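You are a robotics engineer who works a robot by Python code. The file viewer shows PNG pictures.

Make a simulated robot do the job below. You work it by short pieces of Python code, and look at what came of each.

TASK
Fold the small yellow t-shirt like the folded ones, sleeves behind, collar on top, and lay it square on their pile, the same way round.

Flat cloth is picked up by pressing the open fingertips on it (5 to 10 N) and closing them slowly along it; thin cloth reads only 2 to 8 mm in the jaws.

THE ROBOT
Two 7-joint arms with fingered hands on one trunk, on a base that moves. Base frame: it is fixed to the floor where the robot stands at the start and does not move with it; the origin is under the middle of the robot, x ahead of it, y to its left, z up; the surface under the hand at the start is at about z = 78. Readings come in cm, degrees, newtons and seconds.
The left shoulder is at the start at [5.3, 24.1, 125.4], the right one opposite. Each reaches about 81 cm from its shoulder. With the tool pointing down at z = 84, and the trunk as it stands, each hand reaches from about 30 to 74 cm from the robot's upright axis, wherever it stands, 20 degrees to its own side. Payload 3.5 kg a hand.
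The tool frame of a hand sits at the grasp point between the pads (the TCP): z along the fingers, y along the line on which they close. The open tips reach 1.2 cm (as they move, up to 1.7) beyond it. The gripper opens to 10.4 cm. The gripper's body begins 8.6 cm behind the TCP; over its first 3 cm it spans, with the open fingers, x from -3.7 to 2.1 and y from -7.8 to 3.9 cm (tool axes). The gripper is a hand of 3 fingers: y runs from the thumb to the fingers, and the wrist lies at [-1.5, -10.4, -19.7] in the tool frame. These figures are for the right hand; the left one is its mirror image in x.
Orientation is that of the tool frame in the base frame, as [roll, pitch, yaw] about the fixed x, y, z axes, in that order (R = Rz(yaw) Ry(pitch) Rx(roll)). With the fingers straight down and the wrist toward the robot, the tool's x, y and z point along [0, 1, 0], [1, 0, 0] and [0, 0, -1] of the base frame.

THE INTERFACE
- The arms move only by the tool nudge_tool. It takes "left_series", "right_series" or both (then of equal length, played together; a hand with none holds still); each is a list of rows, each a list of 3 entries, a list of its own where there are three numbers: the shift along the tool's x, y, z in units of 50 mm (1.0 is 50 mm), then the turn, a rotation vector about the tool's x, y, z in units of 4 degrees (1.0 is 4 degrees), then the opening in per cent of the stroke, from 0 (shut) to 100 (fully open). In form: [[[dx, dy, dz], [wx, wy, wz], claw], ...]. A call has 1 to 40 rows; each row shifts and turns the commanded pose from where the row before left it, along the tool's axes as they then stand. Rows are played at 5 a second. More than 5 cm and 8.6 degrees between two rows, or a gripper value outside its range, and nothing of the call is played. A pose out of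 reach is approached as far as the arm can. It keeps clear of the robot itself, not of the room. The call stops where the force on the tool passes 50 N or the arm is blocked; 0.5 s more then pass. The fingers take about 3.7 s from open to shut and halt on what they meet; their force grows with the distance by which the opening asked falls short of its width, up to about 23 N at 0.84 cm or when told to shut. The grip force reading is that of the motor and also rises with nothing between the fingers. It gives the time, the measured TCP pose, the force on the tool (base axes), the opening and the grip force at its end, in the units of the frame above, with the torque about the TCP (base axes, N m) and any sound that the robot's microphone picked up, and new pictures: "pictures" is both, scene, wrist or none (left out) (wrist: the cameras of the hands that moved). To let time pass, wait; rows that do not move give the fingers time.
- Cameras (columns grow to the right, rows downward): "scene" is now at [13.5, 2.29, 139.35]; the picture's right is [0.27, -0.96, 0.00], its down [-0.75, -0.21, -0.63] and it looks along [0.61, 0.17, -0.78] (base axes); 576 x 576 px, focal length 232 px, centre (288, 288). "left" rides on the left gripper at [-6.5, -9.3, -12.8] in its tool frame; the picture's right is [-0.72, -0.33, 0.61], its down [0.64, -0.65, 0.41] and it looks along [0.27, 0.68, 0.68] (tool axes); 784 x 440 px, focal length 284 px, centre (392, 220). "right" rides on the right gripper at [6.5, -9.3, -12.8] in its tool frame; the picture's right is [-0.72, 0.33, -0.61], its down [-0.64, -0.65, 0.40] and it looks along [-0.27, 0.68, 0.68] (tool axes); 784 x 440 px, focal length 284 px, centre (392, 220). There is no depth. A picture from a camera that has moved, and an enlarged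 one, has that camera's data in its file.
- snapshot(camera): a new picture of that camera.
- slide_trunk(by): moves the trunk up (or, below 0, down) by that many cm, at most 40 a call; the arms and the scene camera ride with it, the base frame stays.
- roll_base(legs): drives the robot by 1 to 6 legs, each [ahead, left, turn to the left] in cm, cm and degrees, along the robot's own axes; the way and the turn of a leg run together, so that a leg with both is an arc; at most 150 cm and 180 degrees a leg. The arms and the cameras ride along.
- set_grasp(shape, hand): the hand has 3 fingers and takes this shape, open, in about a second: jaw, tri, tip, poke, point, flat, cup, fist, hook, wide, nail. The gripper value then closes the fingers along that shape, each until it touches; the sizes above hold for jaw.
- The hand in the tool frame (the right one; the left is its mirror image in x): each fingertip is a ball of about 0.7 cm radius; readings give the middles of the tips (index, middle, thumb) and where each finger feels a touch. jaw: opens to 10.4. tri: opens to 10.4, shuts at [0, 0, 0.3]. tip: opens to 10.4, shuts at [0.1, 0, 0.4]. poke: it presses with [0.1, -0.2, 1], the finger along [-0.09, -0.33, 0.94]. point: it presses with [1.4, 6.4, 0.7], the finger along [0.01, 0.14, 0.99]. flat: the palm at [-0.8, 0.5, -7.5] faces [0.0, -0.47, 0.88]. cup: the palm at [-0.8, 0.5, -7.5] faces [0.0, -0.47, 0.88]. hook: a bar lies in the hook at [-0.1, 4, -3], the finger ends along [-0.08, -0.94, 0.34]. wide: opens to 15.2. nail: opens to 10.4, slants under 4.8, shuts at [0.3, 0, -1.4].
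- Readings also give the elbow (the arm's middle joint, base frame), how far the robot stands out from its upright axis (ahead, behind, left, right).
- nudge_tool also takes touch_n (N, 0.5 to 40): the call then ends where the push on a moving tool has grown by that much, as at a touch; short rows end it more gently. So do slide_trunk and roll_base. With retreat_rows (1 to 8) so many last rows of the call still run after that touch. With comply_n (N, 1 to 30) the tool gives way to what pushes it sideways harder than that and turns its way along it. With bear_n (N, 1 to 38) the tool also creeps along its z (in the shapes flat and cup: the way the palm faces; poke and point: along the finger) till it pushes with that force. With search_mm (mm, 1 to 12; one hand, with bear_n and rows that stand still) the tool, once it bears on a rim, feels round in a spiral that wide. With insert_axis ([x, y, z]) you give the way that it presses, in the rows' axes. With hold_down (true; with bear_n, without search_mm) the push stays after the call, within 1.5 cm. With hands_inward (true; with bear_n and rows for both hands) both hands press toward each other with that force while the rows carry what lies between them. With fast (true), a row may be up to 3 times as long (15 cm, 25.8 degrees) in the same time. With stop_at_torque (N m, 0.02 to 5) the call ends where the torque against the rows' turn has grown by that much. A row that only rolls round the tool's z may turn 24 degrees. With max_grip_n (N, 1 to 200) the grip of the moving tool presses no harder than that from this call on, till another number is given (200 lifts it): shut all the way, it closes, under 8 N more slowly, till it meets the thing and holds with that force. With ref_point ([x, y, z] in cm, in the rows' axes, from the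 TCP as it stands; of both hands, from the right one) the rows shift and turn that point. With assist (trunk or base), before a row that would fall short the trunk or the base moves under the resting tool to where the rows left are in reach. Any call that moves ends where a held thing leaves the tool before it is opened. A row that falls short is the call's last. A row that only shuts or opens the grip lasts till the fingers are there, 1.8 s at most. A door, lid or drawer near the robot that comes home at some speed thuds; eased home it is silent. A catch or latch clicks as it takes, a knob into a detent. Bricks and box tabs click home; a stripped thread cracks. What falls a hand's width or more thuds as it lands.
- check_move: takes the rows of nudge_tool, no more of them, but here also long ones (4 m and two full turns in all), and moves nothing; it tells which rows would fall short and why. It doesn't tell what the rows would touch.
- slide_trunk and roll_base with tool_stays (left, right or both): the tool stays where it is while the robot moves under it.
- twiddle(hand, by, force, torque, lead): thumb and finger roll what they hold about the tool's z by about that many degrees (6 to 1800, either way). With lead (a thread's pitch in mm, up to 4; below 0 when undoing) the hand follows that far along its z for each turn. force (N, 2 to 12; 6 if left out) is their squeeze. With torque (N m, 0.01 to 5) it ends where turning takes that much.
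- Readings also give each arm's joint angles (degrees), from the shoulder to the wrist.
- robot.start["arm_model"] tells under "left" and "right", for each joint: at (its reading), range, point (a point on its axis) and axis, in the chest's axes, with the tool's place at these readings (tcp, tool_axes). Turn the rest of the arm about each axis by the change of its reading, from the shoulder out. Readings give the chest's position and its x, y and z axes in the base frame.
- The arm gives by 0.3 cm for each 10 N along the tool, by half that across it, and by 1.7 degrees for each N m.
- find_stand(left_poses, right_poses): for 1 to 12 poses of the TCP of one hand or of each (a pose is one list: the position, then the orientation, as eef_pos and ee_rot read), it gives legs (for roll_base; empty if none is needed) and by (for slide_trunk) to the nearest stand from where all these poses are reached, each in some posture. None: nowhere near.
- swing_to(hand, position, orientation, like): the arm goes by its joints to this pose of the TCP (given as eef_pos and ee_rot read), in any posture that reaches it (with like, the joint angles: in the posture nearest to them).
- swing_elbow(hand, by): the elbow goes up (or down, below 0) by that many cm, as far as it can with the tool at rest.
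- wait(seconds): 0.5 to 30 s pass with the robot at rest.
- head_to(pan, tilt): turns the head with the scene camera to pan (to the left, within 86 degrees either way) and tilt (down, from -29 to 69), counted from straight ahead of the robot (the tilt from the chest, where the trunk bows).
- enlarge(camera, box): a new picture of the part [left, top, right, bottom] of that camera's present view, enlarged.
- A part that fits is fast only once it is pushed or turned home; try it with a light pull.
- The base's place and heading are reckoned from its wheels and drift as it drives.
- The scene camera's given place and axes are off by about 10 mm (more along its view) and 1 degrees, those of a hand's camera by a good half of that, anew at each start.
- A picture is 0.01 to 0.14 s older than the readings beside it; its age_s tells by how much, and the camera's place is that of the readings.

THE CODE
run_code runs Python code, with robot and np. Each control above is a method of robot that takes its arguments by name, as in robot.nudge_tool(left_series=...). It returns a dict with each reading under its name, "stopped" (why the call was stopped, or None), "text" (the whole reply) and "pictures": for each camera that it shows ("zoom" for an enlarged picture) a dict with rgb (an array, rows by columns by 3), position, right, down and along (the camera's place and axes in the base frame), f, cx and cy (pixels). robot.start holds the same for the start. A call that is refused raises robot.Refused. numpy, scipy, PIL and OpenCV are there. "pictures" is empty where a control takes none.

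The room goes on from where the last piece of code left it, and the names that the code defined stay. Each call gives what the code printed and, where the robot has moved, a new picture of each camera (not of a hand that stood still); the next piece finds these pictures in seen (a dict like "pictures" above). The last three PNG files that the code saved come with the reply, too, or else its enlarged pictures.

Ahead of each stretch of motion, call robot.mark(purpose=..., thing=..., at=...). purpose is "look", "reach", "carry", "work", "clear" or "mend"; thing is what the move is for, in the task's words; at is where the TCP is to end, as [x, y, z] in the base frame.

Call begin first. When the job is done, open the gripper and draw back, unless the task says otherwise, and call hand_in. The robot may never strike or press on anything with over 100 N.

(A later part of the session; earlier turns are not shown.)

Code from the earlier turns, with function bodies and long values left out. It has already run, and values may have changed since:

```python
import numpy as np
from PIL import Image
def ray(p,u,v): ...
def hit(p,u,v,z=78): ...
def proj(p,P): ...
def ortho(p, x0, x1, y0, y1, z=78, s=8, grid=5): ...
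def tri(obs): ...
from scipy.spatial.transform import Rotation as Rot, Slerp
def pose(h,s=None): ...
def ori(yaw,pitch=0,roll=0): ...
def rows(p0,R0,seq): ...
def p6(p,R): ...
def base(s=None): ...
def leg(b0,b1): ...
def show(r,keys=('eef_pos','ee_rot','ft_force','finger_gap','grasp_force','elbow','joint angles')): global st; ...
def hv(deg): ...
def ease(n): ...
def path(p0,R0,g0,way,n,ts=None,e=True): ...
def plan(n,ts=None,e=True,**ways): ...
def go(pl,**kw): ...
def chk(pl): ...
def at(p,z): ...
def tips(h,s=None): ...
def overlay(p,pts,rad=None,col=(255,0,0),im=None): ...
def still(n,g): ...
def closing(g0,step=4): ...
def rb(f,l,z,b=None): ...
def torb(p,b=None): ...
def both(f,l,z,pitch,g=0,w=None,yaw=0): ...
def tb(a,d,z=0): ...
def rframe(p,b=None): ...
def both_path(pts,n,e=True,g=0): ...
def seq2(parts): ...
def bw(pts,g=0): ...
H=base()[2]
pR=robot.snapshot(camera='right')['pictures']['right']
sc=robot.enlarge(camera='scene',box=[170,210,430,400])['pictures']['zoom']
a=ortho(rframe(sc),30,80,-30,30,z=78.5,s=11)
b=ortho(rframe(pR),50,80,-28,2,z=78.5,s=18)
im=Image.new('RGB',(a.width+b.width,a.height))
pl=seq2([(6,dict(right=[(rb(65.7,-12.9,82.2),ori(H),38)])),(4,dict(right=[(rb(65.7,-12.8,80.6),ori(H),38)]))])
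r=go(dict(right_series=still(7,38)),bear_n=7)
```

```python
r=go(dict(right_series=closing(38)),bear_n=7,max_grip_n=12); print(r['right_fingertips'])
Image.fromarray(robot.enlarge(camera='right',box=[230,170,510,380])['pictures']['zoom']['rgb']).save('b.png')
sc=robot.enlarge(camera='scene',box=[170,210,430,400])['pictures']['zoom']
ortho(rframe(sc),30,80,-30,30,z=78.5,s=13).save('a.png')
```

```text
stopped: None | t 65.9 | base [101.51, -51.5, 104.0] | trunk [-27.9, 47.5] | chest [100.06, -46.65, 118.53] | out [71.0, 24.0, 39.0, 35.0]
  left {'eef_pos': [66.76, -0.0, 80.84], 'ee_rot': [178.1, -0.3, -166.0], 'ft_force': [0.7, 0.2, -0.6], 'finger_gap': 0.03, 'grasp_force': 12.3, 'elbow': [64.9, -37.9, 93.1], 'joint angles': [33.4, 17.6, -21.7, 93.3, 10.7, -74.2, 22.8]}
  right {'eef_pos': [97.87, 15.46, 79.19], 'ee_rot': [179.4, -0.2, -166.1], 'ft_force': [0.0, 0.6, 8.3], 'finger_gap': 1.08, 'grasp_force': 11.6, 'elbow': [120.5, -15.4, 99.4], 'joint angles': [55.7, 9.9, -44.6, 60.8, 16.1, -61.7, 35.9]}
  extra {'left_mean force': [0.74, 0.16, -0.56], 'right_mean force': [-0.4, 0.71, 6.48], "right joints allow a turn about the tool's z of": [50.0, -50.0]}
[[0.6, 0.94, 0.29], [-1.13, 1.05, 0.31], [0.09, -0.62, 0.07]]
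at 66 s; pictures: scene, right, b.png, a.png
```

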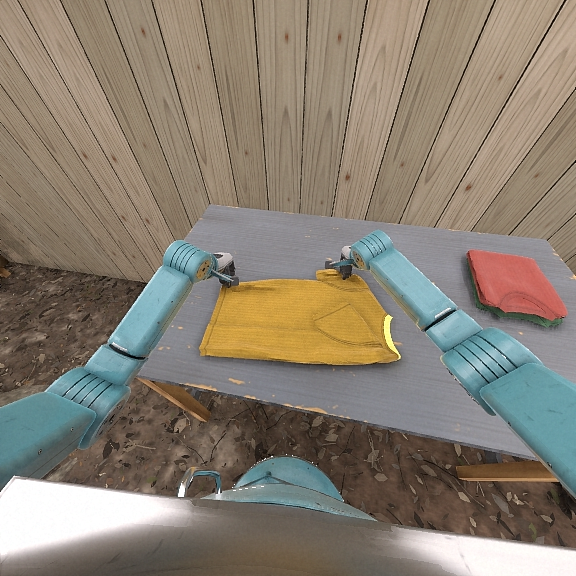

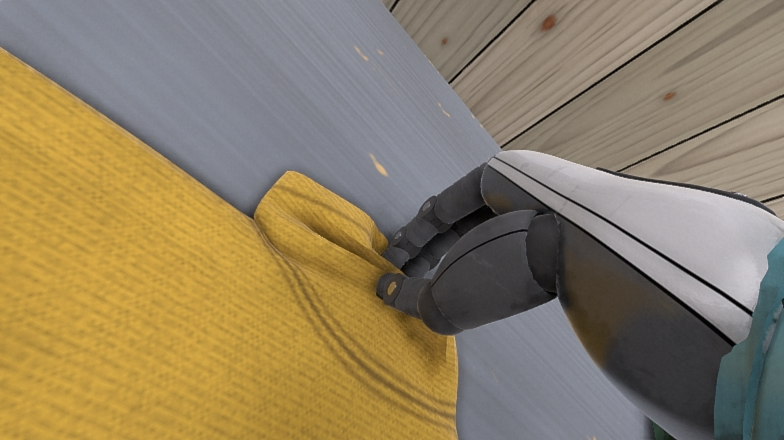

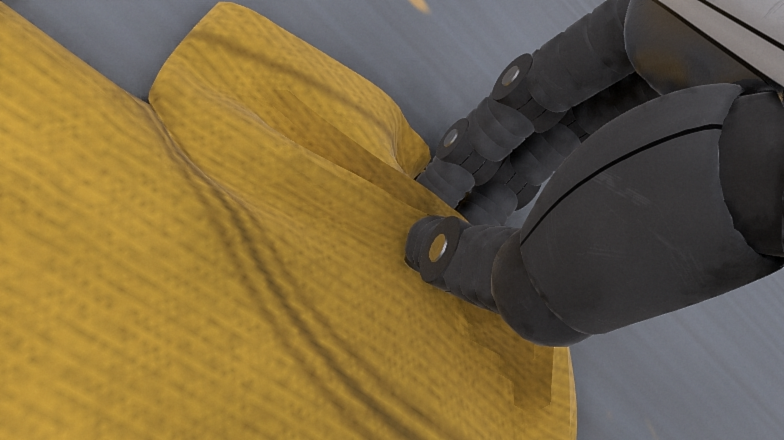

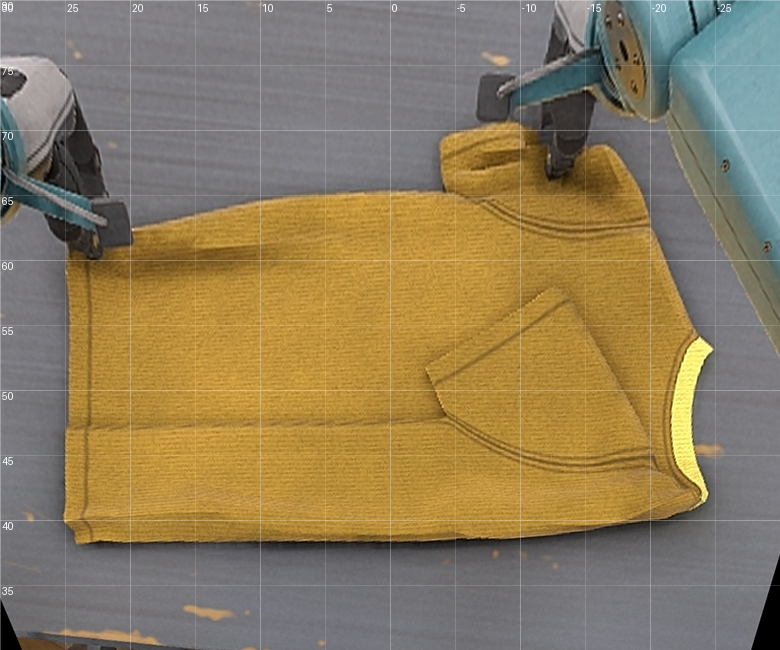

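```python
robot.mark(purpose='work',thing='yellow t-shirt: fold the second side onto the back',at=[float(x) for x in rb(47.2,-13,81.6)])
Lw=[(58.0,81.6,5),(56.0,83.0,14),(53.8,82.6,24),(52.3,81.4,30)]; Rw=[(63.2,84.0,5),(56.5,86.8,14),(50.3,84.6,24),(47.2,81.9,30)]
pl=plan(18,ts=[0,.25,.53,.8,1],left=[(rb(f,21.2,z),ori(H,p),0) for f,z,p in Lw],right=[(rb(f,-12.8,z),ori(H,p),0) for f,z,p in Rw])
c=robot.check_move(**pl); print(c['text'].split('\n')[0])
if 'fall short' not in c['text']:
    r=go(pl); print(r['left_fingertips'],r['right_fingertips'])
    sc=robot.enlarge(camera='scene',box=[170,230,430,420])['pictures']['zoom']; Image.fromarray(sc['rgb']).save('b.png')
    ortho(rframe(sc),25,70,-30,30,z=78.5,s=13).save('a.png')
```

```text
every row is in reach
stopped: None | t 69.8 | base [101.51, -51.5, 104.0] | trunk [-27.9, 47.5] | chest [100.06, -46.59, 118.49] | out [55.0, 24.0, 40.0, 45.0]
  left {'eef_pos': [68.32, -5.8, 81.38], 'ee_rot': [149.8, -0.1, -166.0], 'ft_force': [0.3, 0.7, 0.4], 'finger_gap': 0.03, 'grasp_force': 12.0, 'elbow': [67.4, -51.89, 89.3], 'joint angles': [4.0, 18.9, -17.5, 114.5, -16.1, -43.5, 35.2]}
  right {'eef_pos': [102.63, -2.69, 81.64], 'ee_rot': [150.7, 0.0, -165.8], 'ft_force': [0.7, -0.2, 0.4], 'finger_gap': 0.8, 'grasp_force': 11.7, 'elbow': [134.9, -30.0, 91.9], 'joint angles': [17.1, 31.4, -52.2, 120.6, -32.6, -65.9, 67.2]}
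  extra {"left joints allow a turn about the tool's z of": [300.0, -20.0], "right joints allow a turn about the tool's z of": [70.0, -310.0]}
[[-0.57, 0.84, 0.36], [1.11, 0.77, 0.39], [0.11, -0.44, 0.22]] [[0.57, 0.97, 0.32], [-1.16, 0.92, 0.3], [0.04, -0.54, 0.09]]
at 70 s; pictures: scene, right, left, b.png, a.png
```

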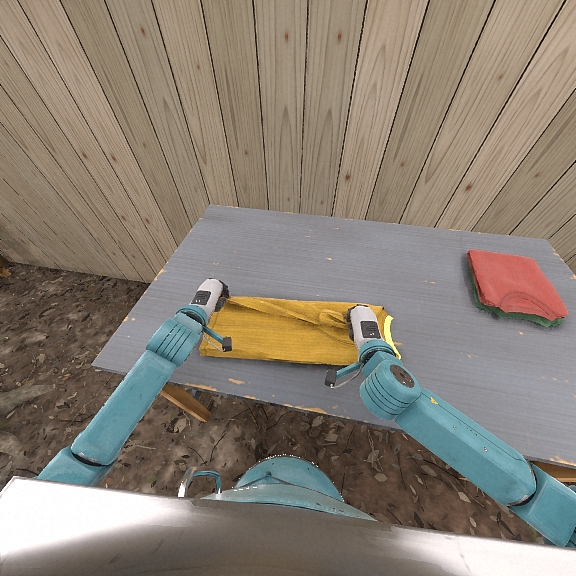

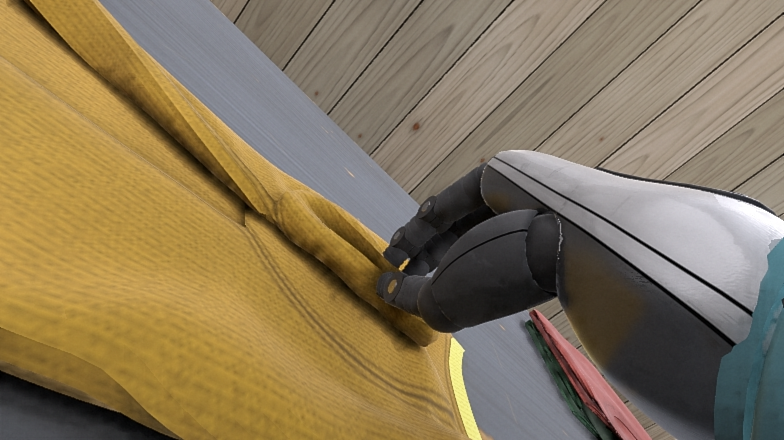

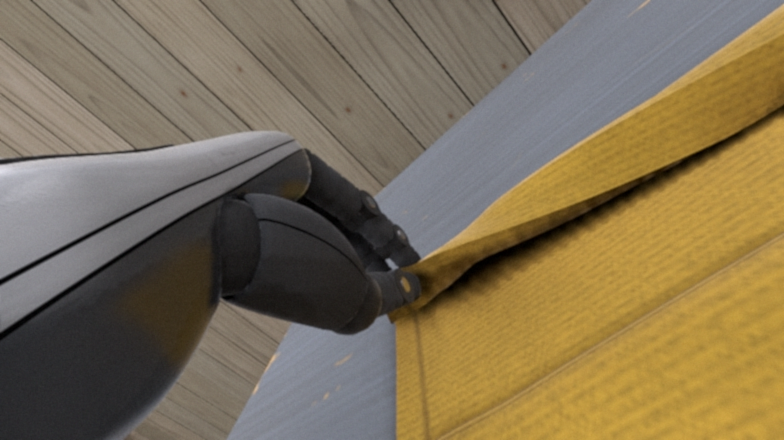

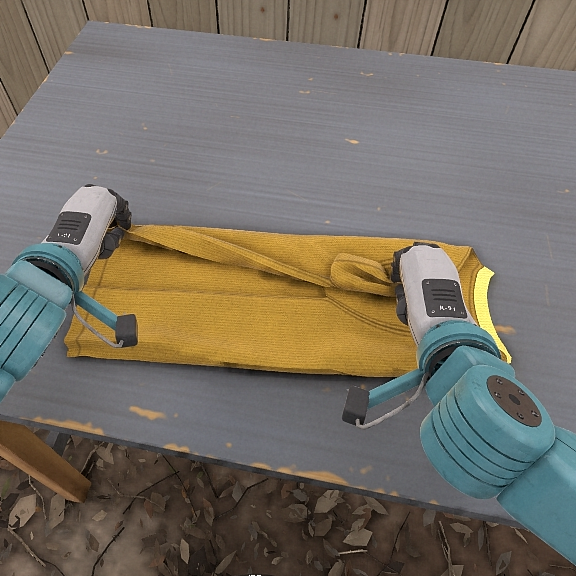

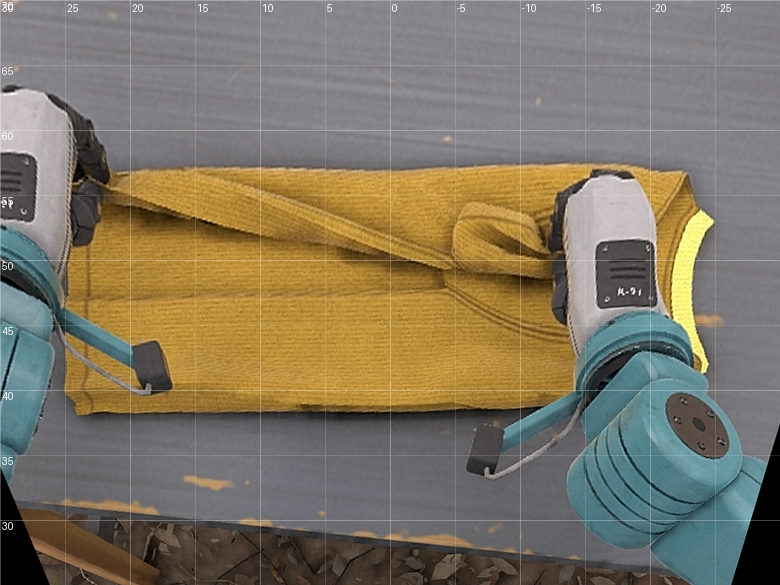

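```python
Image.fromarray(robot.enlarge(camera='left',box=[360,130,660,340])['pictures']['zoom']['rgb']).save('a.png')
Image.fromarray(robot.enlarge(camera='right',box=[190,140,490,360])['pictures']['zoom']['rgb']).save('b.png')
Image.fromarray(robot.enlarge(camera='scene',box=[210,260,370,360])['pictures']['zoom']['rgb']).resize((1000,1000),Image.BICUBIC).crop((0,200,1000,750)).save('c.png')
```

```text
at 70 s; pictures: a.png, b.png, c.png
```

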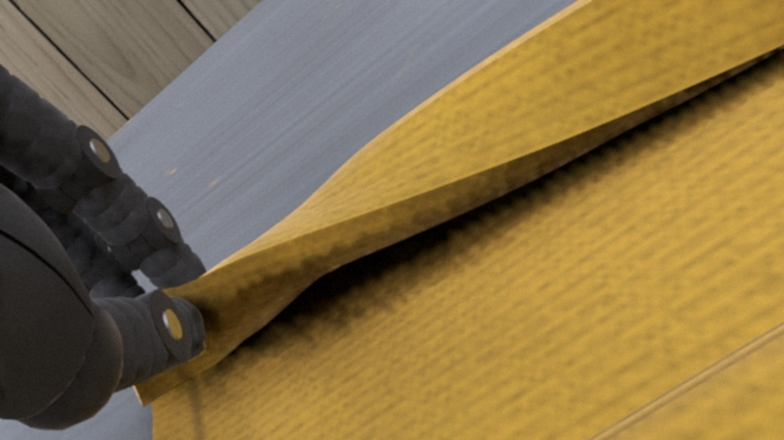

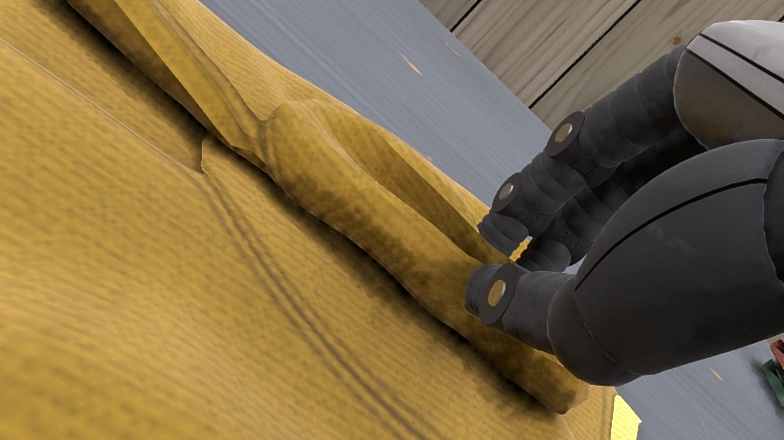

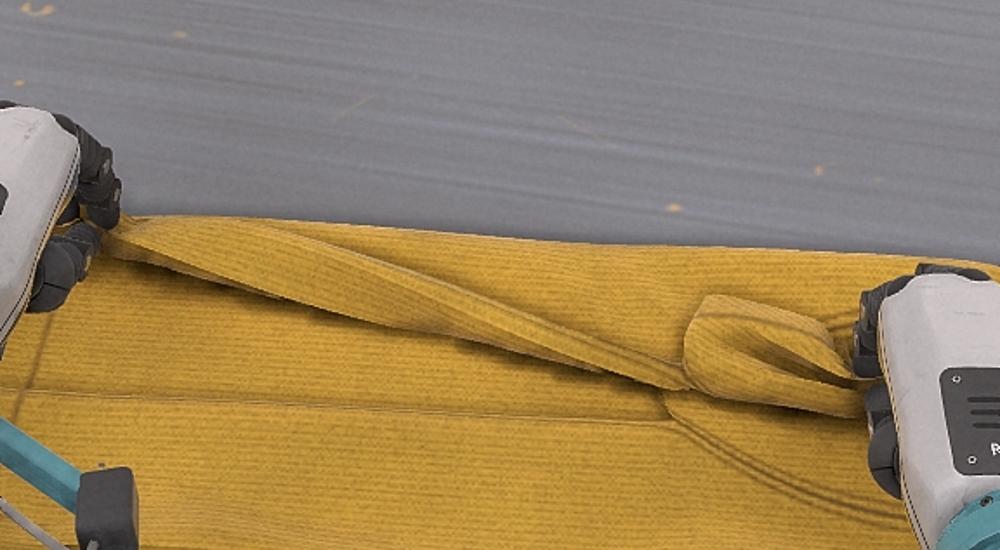

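```python
robot.mark(purpose='clear',thing='yellow t-shirt',at=[float(x) for x in rb(44,-13,88)])
def lr(Lw,Rw,lL=21.2,lR=-12.8): return dict(left=[(rb(f,lL,z),ori(H,p),g) for f,z,p,g in Lw],right=[(rb(f,lR,z),ori(H,p),g) for f,z,p,g in Rw])
pl=seq2([(3,lr([(51.4,80.7,28,0)],[(46.9,81.3,28,0)])),
         (1,lr([(51.2,80.7,26,16)],[(46.7,81.3,26,18)])),
         (5,lr([(49.0,80.9,12,38)],[(44.5,81.4,12,38)])),
         (9,lr([(46.5,82.2,6,38),(46,88,0,38)],[(42,82.8,6,38),(43,88,0,38)]))])
c=robot.check_move(**pl); print(c['text'].split('\n')[0])
if 'fall short' not in c['text']:
    r=go(pl)
    sc=robot.enlarge(camera='scene',box=[170,230,430,420])['pictures']['zoom']; Image.fromarray(sc['rgb']).save('b.png')
    ortho(rframe(sc),25,70,-30,30,z=78.5,s=13).save('a.png')
```

```text
every row is in reach
stopped: None | t 74.2 | base [101.51, -51.5, 104.0] | trunk [-27.9, 47.5] | chest [100.05, -46.6, 118.54] | out [52.0, 24.0, 42.0, 42.0]
  left {'eef_pos': [69.75, -12.06, 87.98], 'ee_rot': [-179.9, -0.1, -166.0], 'ft_force': [0.6, 0.1, -0.5], 'finger_gap': 3.99, 'grasp_force': 0.1, 'elbow': [63.5, -44.1, 91.5], 'joint angles': [21.6, 22.8, -17.2, 128.9, 12.7, -98.9, 27.5]}
  right {'eef_pos': [103.53, -6.74, 88.0], 'ee_rot': [-180.0, 0.3, -166.0], 'ft_force': [-0.1, 0.4, -0.6], 'finger_gap': 3.88, 'grasp_force': 0.0, 'elbow': [130.4, -23.5, 93.3], 'joint angles': [32.0, 24.8, -42.0, 131.3, 8.9, -104.4, 48.8]}
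  extra {"left joints allow a turn about the tool's z of": [230.0, -50.0], "right joints allow a turn about the tool's z of": [10.0, -250.0]}
at 74 s; pictures: scene, right, left, b.png, a.png
```

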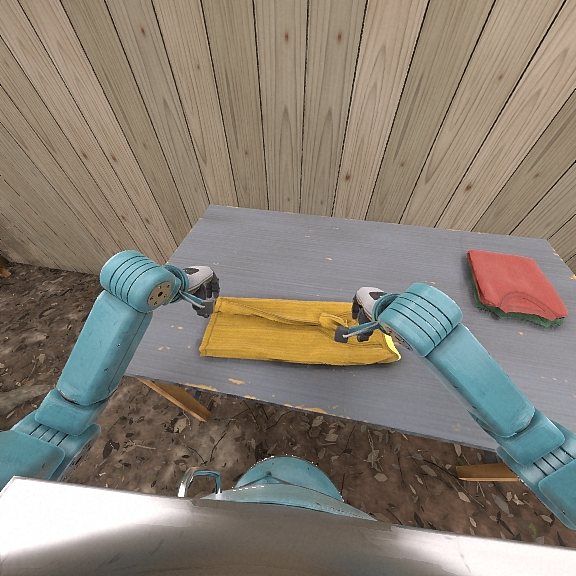

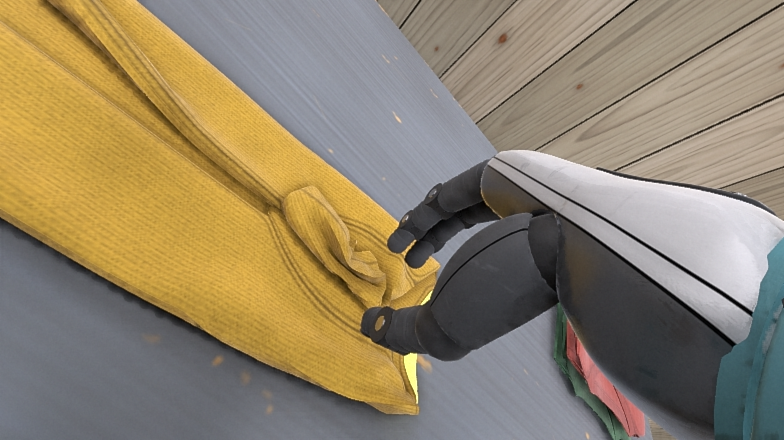

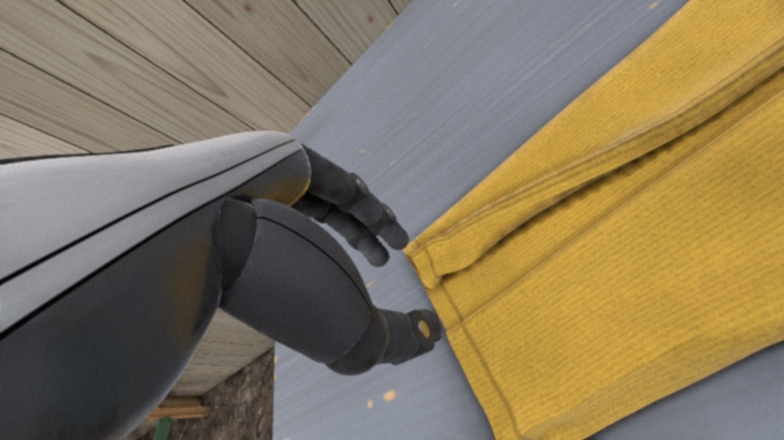

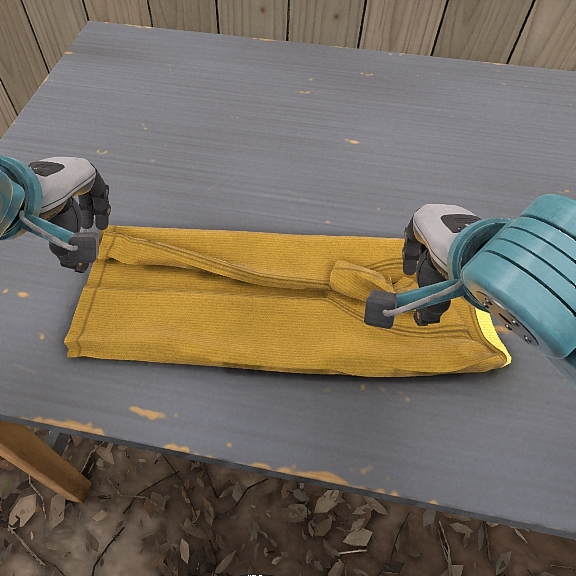

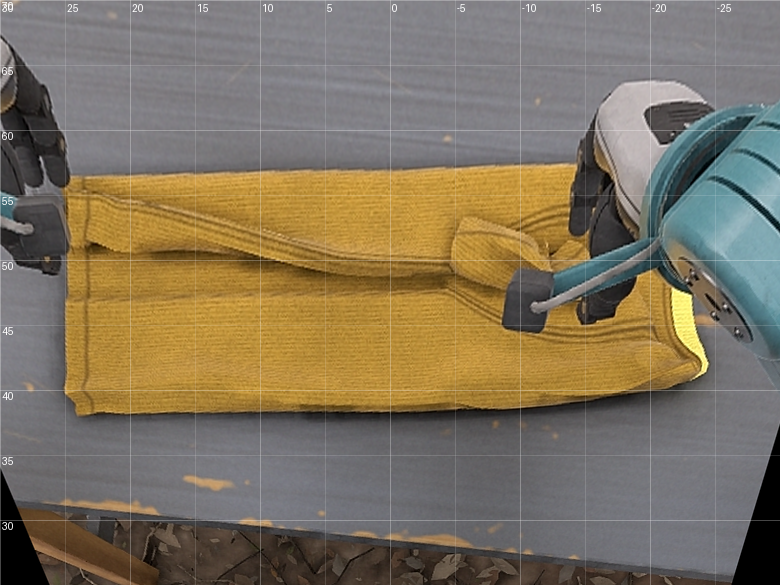

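```python
zR=robot.enlarge(camera='right',box=[250,160,470,340])['pictures']['zoom']; Image.fromarray(zR['rgb']).save('a.png')
zL=robot.enlarge(camera='left',box=[380,150,620,340])['pictures']['zoom']; Image.fromarray(zL['rgb']).save('b.png')
zS=robot.enlarge(camera='scene',box=[305,290,385,360])['pictures']['zoom']; Image.fromarray(zS['rgb']).save('c.png')
zS2=robot.enlarge(camera='scene',box=[200,280,280,350])['pictures']['zoom']
```

```text
at 74 s; pictures: a.png, b.png, c.png
```

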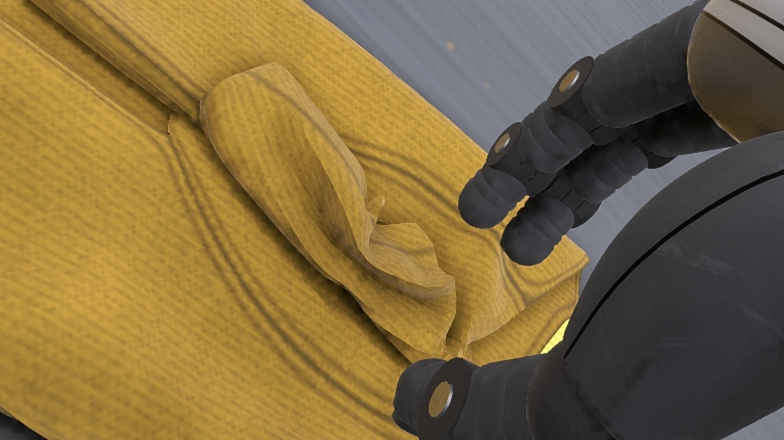

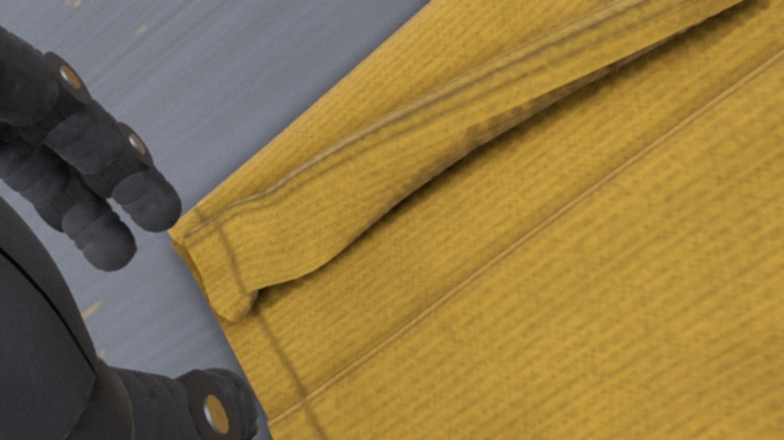

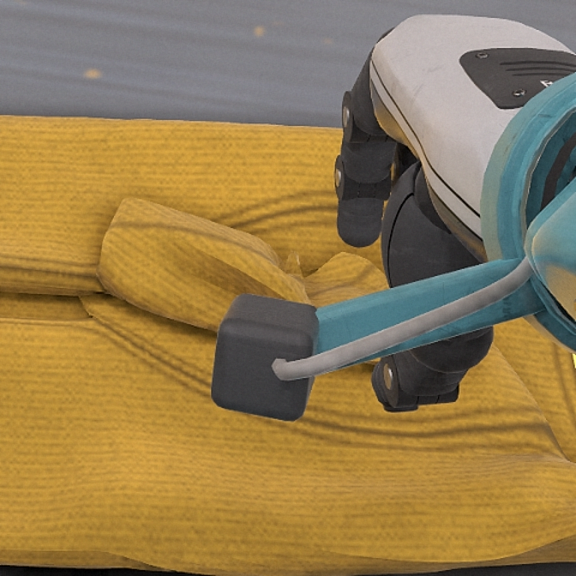

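```python
def scfix(p):
    q=rframe(p); q['position']=q['position']+np.array([-1.6,-0.7,0]); return q
qR=rframe(zR); qS=scfix(zS); qL=rframe(zL); qS2=scfix(zS2)
for n,a,b in [('armpit1',(169,133),(92,318)),('armpit2',(200,100),(99,265)),('cuff low corner',(277,63),(126,197)),('spike',(380,198),(293,255)),('tip',(415,224),(343,251)),('chip',(450,46),(259,31))]:
    P,e=tri([(qR,*a),(qS,*b)]); print(n,P.round(1),np.round(e,2))
Image.fromarray(zS2['rgb']).save('a.png')
a=ortho(qR,38,60,-26,0,z=80,s=26,grid=2); a.save('b.png')
ortho(qL,38,60,2,28,z=79.3,s=26,grid=2).save('c.png')
```

```text
armpit1 [46.3 -5.  78.9] [0.13 0.13]
armpit2 [47.4 -5.1 80.3] [0.11 0.11]
cuff low corner [50.3 -6.1 80.6] [0.01 0.01]
spike [ 47.1 -11.5  82.5] [0.12 0.12]
tip [ 49.4 -14.1  79.5] [0.13 0.13]
chip [ 61.5 -12.1  77.5] [0.16 0.16]
at 74 s; pictures: a.png, b.png, c.png
```

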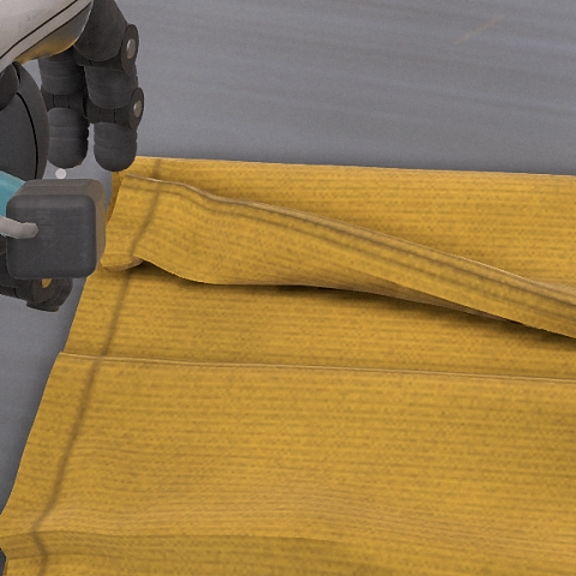

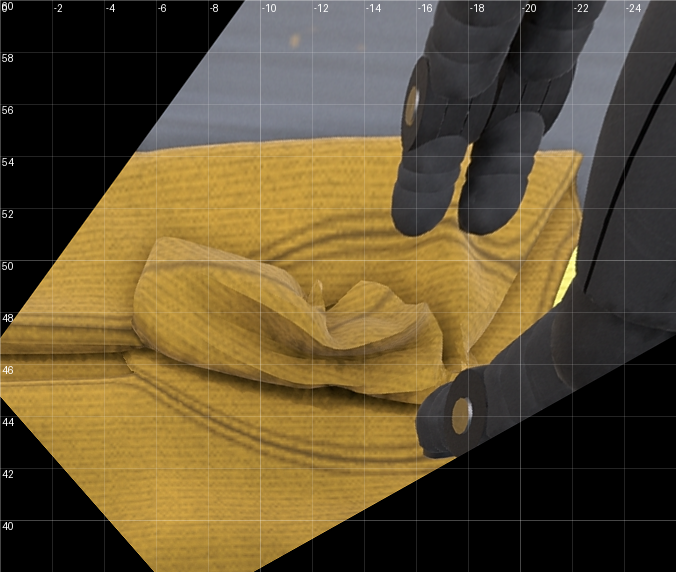

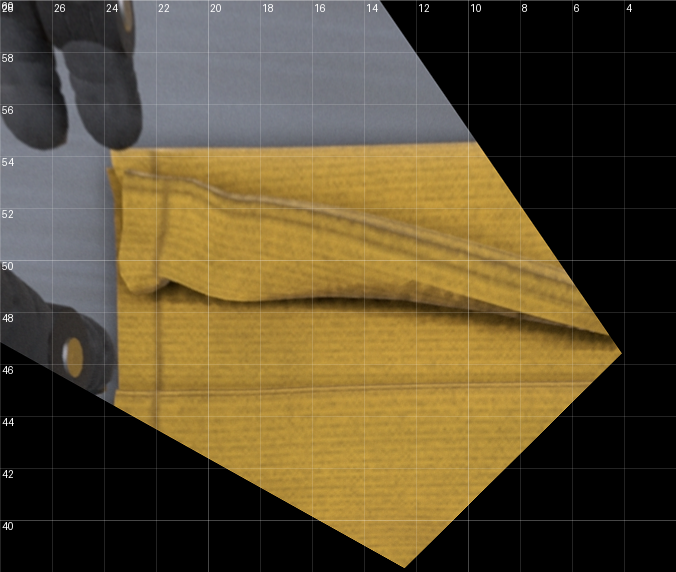

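```python
robot.mark(purpose='mend',thing='yellow t-shirt: smooth the doubled sleeve and hem edge',at=[float(x) for x in rb(53.1,-11.5,79.7)])
pl=plan(11,ts=[0,.65,1],left=[(rb(53.2,20.0,84),ori(H,-3),6),(rb(53.3,19.8,80.9),ori(H,-3.5),4)],right=[(rb(53.0,-11.7,84.5),ori(H,-5),6),(rb(53.2,-11.5,81.1),ori(H,-6),4)])
c=robot.check_move(**pl); print(c['text'].split('\n')[0])
if 'fall short' not in c['text']:
    r=go(pl)
    r=go(dict(left_series=still(8,4),right_series=still(8,4)),bear_n=4); print(r['left_fingertips'],r['right_fingertips'],torb(pose('left')[0]),torb(pose('right')[0]))
    Image.fromarray(robot.enlarge(camera='left',box=[300,190,580,400])['pictures']['zoom']['rgb']).save('a.png')
    Image.fromarray(robot.enlarge(camera='right',box=[200,190,510,440])['pictures']['zoom']['rgb']).save('b.png')
```

```text
every row is in reach
stopped: None | t 76.9 | base [101.51, -51.5, 104.0] | trunk [-27.9, 47.5] | chest [100.06, -46.59, 118.53] | out [59.0, 24.0, 39.0, 38.0]
  left {'eef_pos': [69.47, -4.54, 80.9], 'ee_rot': [-176.4, 0.0, -166.0], 'ft_force': [0.9, 0.1, -0.2], 'finger_gap': 0.28, 'grasp_force': 0.0, 'elbow': [65.5, -39.8, 91.9], 'joint angles': [29.0, 17.2, -21.6, 102.7, 10.7, -84.5, 24.4]}
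  right {'eef_pos': [99.83, 2.95, 81.09], 'ee_rot': [-174.1, -0.1, -166.2], 'ft_force': [-0.4, 0.2, 0.1], 'finger_gap': 0.56, 'grasp_force': 0.2, 'elbow': [125.6, -20.2, 94.6], 'joint angles': [40.8, 17.1, -41.7, 97.2, 13.7, -86.7, 41.9]}
  extra {"left joints allow a turn about the tool's z of": [130.0, -130.0], "right joints allow a turn about the tool's z of": [110.0, -120.0]}
stopped: None | t 79.1 | base [101.51, -51.5, 104.0] | trunk [-27.9, 47.5] | chest [100.06, -46.63, 118.54] | out [59.0, 24.0, 39.0, 38.0]
  left {'eef_pos': [69.45, -4.65, 79.78], 'ee_rot': [-176.5, 0.0, -166.0], 'ft_force': [0.5, 0.4, 2.8], 'finger_gap': 0.32, 'grasp_force': 0.0, 'elbow': [65.6, -40.2, 91.7], 'joint angles': [28.1, 17.2, -21.8, 101.6, 10.2, -82.4, 24.5]}
  right {'eef_pos': [99.81, 2.87, 79.85], 'ee_rot': [-174.3, -0.1, -166.2], 'ft_force': [-0.7, 0.8, 3.2], 'finger_gap': 0.59, 'grasp_force': 0.1, 'elbow': [125.6, -20.6, 94.3], 'joint angles': [39.8, 17.0, -42.1, 96.0, 12.8, -84.6, 42.1]}
  extra {'left_mean force': [0.71, 0.11, 0.73], 'right_mean force': [-0.78, 0.57, 0.6], "left joints allow a turn about the tool's z of": [120.0, -130.0], "right joints allow a turn about the tool's z of": [100.0, -120.0]}
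[[-0.57, 0.99, 0.43], [1.13, 0.85, 0.42], [0.0, -1.03, 0.3]] [[0.61, 0.91, 0.43], [-1.09, 0.89, 0.38], [0.01, -0.98, 0.29]] [53.21437075 19.77364018 79.78      ] [ 53.16624586 -11.50379073  79.85      ]
at 79 s; pictures: scene, right, left, a.png, b.png
```

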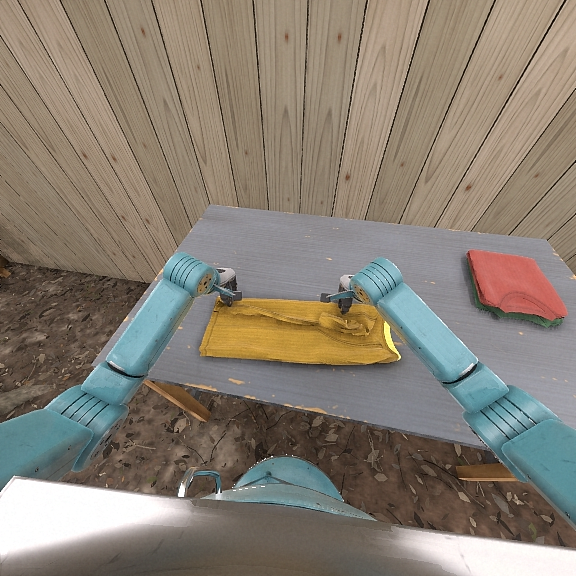

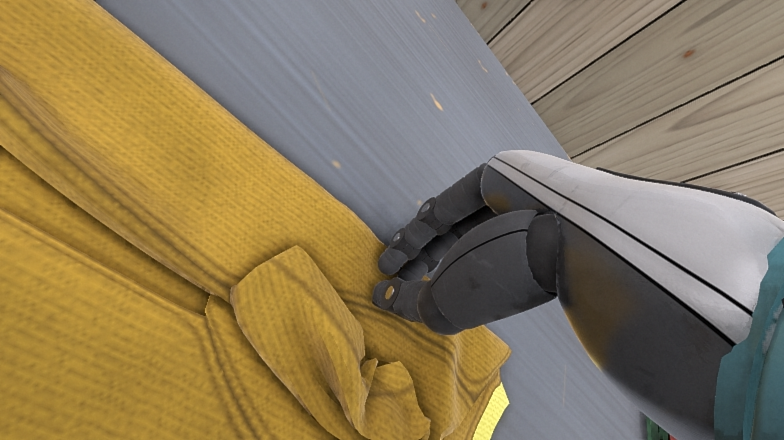

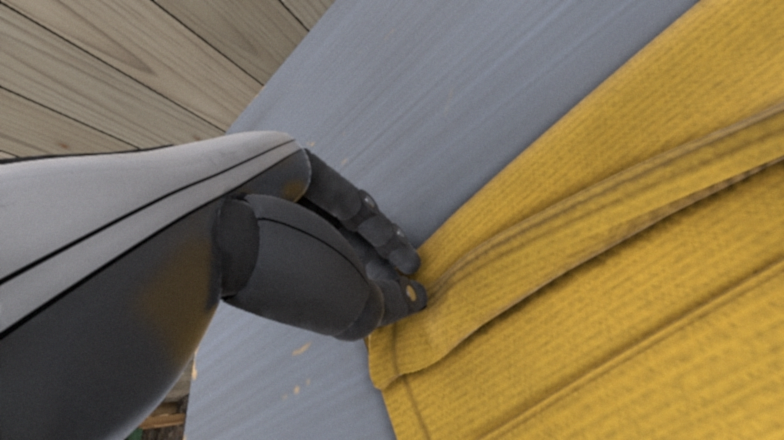

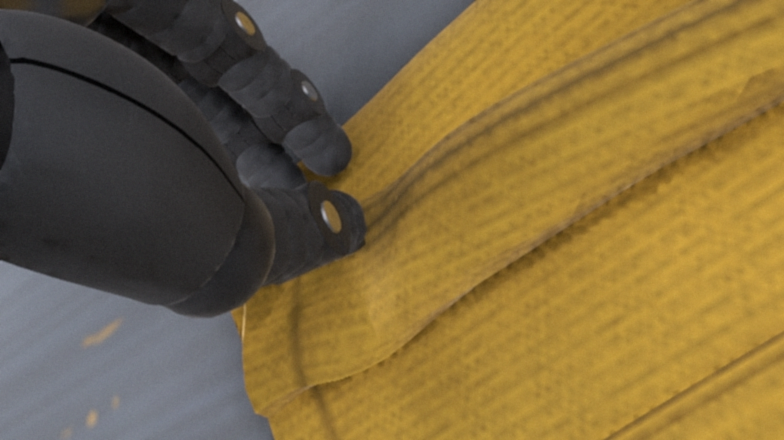

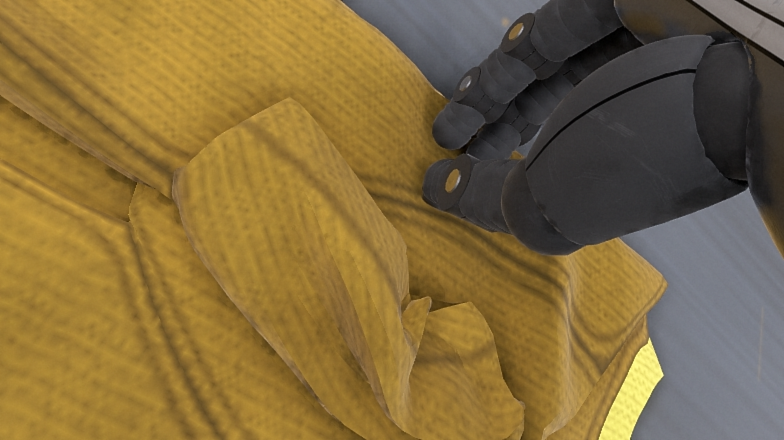

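```python
def spread(h,g1,p0,p1,n,dz=-0.12):
    P,R=pose(h); ft=lambda g: np.array([0,0.7+0.0513*g,0.42])
    F=P+R.apply(ft(4)); seq=[]
    for i in range(1,n+1):
        t=i/n; g=4+(g1-4)*t
        pit=np.interp(t,[0,.55,1],[p0,p0,p1])
        Q=R*Rot.from_euler('x',0,degrees=True); Q=ori(H,pit)*ori(H,p0).inv()*R
        seq.append((F+np.array([0,0,dz*min(1,t*4)])-Q.apply(ft(g)),Q,g))
    return rows(P,R,seq)+still(2,g1)
pl=dict(left_series=spread('left',80,-3.5,-2.2,20),right_series=spread('right',100,-6,-3.8,20))
r=go(pl); print(r['left_fingertips'],r['right_fingertips'],r['left_torque'],r['right_torque'])
sc=robot.enlarge(camera='scene',box=[170,230,430,420])['pictures']['zoom']; Image.fromarray(sc['rgb']).save('b.png')
```

```text
stopped: None | t 84.1 | base [101.51, -51.5, 104.0] | trunk [-27.9, 47.5] | chest [100.06, -46.61, 118.54] | out [57.0, 24.0, 40.0, 40.0]
  left {'eef_pos': [70.4, -8.38, 79.77], 'ee_rot': [-177.8, 0.2, -166.1], 'ft_force': [0.8, 1.1, 1.8], 'finger_gap': 8.22, 'grasp_force': 0.0, 'elbow': [65.4, -43.9, 90.7], 'joint angles': [20.8, 19.3, -21.3, 111.5, 8.5, -83.6, 26.6]}
  right {'eef_pos': [101.01, -1.96, 80.06], 'ee_rot': [-176.8, 0.0, -166.0], 'ft_force': [-0.5, 1.1, 2.2], 'finger_gap': 10.22, 'grasp_force': 0.0, 'elbow': [128.3, -23.6, 92.7], 'joint angles': [32.2, 20.7, -43.4, 109.6, 8.0, -88.0, 46.2]}
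  extra {'left_mean force': [0.78, 0.45, 1.86], 'right_mean force': [-0.37, 0.36, 2.02], "left joints allow a turn about the tool's z of": [200.0, -90.0], "right joints allow a turn about the tool's z of": [60.0, -210.0]}
[[-0.61, 4.8, 0.32], [1.14, 5.01, 0.43], [0.09, -4.95, 0.31]] [[0.67, 5.89, 0.17], [-1.08, 6.3, 0.38], [0.0, -5.97, 0.21]] [0.03, 0.17, 0.06] [0.18, 0.01, 0.02]
at 84 s; pictures: scene, right, left, b.png
```

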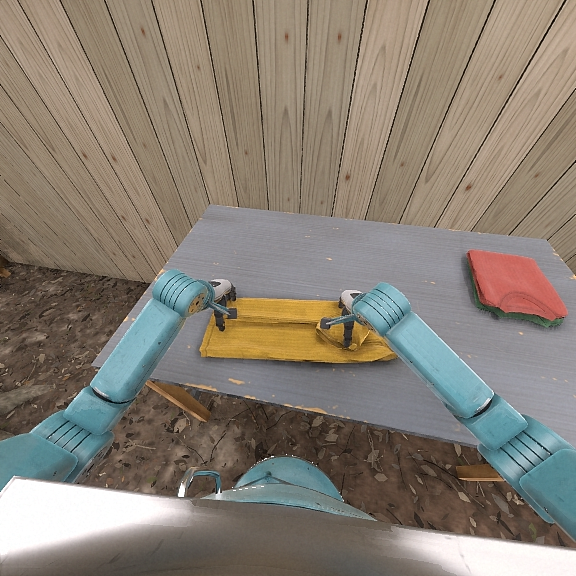

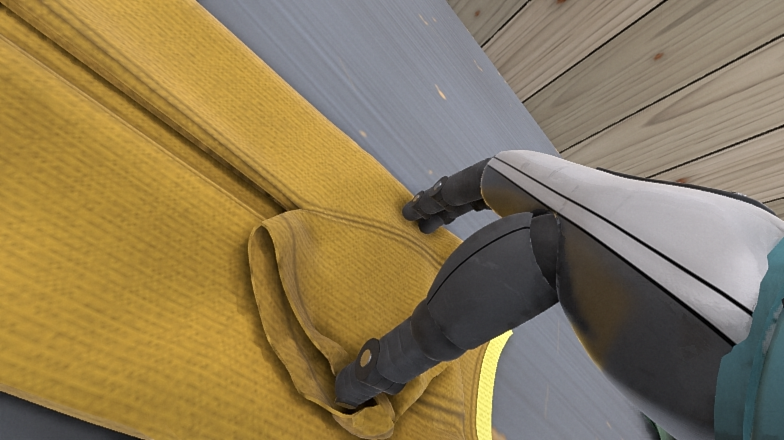

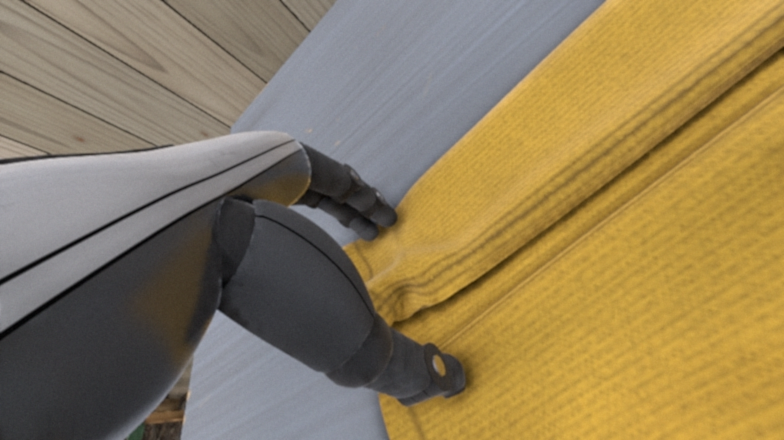

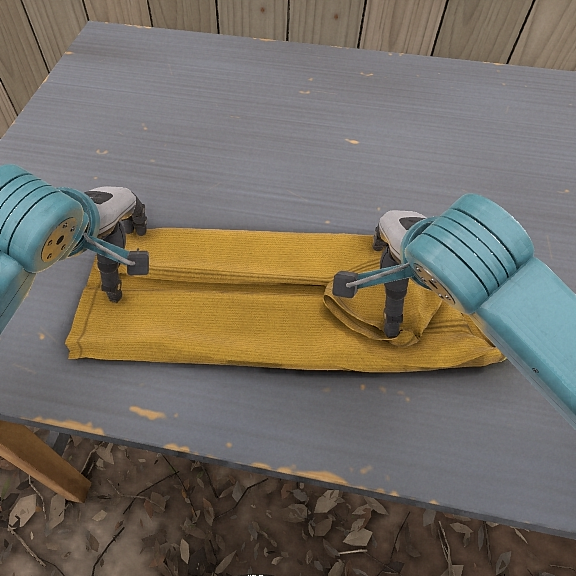

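```python
Image.fromarray(robot.enlarge(camera='right',box=[200,190,510,440])['pictures']['zoom']['rgb']).save('a.png')
Image.fromarray(robot.enlarge(camera='scene',box=[305,295,385,365])['pictures']['zoom']['rgb']).save('b.png')
print([torb(t).round(1) for t in tips('right')])
```

```text
[array([ 54.1, -10.8,  79.6]), array([ 54.5, -12.6,  79.3]), array([ 42.2, -11.5,  80.2])]
at 85 s; pictures: a.png, b.png
```

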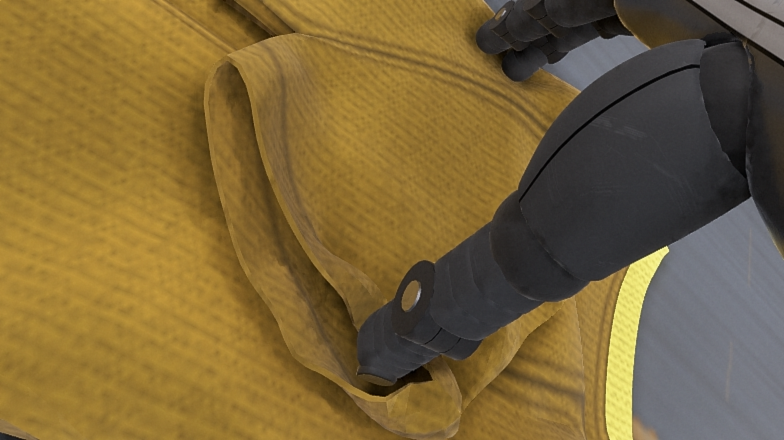

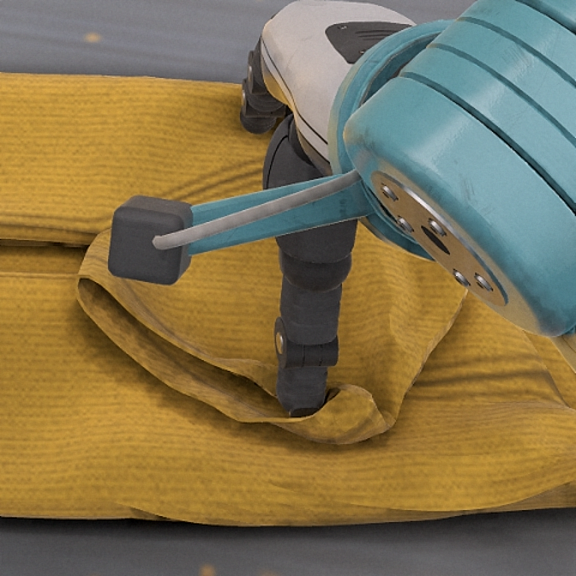

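```python
robot.mark(purpose='clear',thing='yellow t-shirt',at=[float(x) for x in rb(46,-6,92)])
pl=plan(16,ts=[0,.12,.45,.7,1],
  left=[(rb(49.3,19.8,80.8),ori(H,-1),80),(rb(48.5,20.5,84),ori(H-10),70),(rb(47,22,87),ori(H-25),55),(rb(45,24,90),ori(H-40),40)],
  right=[(rb(47.9,-11.7,80.9),ori(H,3),100),(rb(44.9,-12.0,81.4),ori(H,5),100),(rb(44.8,-11.5,85.5),ori(H+8,3),85),(rb(47,-10,93),ori(H+25),60)])
c=robot.check_move(**pl); print(c['text'].split('\n')[0])
if 'fall short' not in c['text']:
    r=go(pl)
    sc=robot.enlarge(camera='scene',box=[170,230,430,420])['pictures']['zoom']; Image.fromarray(sc['rgb']).save('b.png')
    ortho(scfix(sc),25,70,-30,30,z=78.8,s=13).save('a.png')
```

```text
every row is in reach
stopped: None | t 88.6 | base [101.51, -51.5, 104.0] | trunk [-27.9, 47.5] | chest [100.06, -46.58, 118.49] | out [54.0, 24.0, 50.0, 42.0]
  left {'eef_pos': [67.33, -13.67, 89.98], 'ee_rot': [-179.8, -0.1, 154.1], 'ft_force': [0.9, -0.1, 0.3], 'finger_gap': 4.17, 'grasp_force': 0.1, 'elbow': [55.9, -46.2, 96.1], 'joint angles': [23.4, 39.3, -8.8, 123.0, 54.7, -86.4, -6.4]}
  right {'eef_pos': [99.9, -3.35, 92.87], 'ee_rot': [-179.6, 0.0, -141.3], 'ft_force': [0.1, 0.2, 0.1], 'finger_gap': 5.84, 'grasp_force': 0.0, 'elbow': [129.4, -18.2, 97.1], 'joint angles': [45.1, 25.1, -38.4, 122.8, 32.3, -96.5, 29.0]}
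  extra {"left joints allow a turn about the tool's z of": [190.0, -60.0], "right joints allow a turn about the tool's z of": [30.0, -210.0]}
at 89 s; pictures: scene, right, left, b.png, a.png
```

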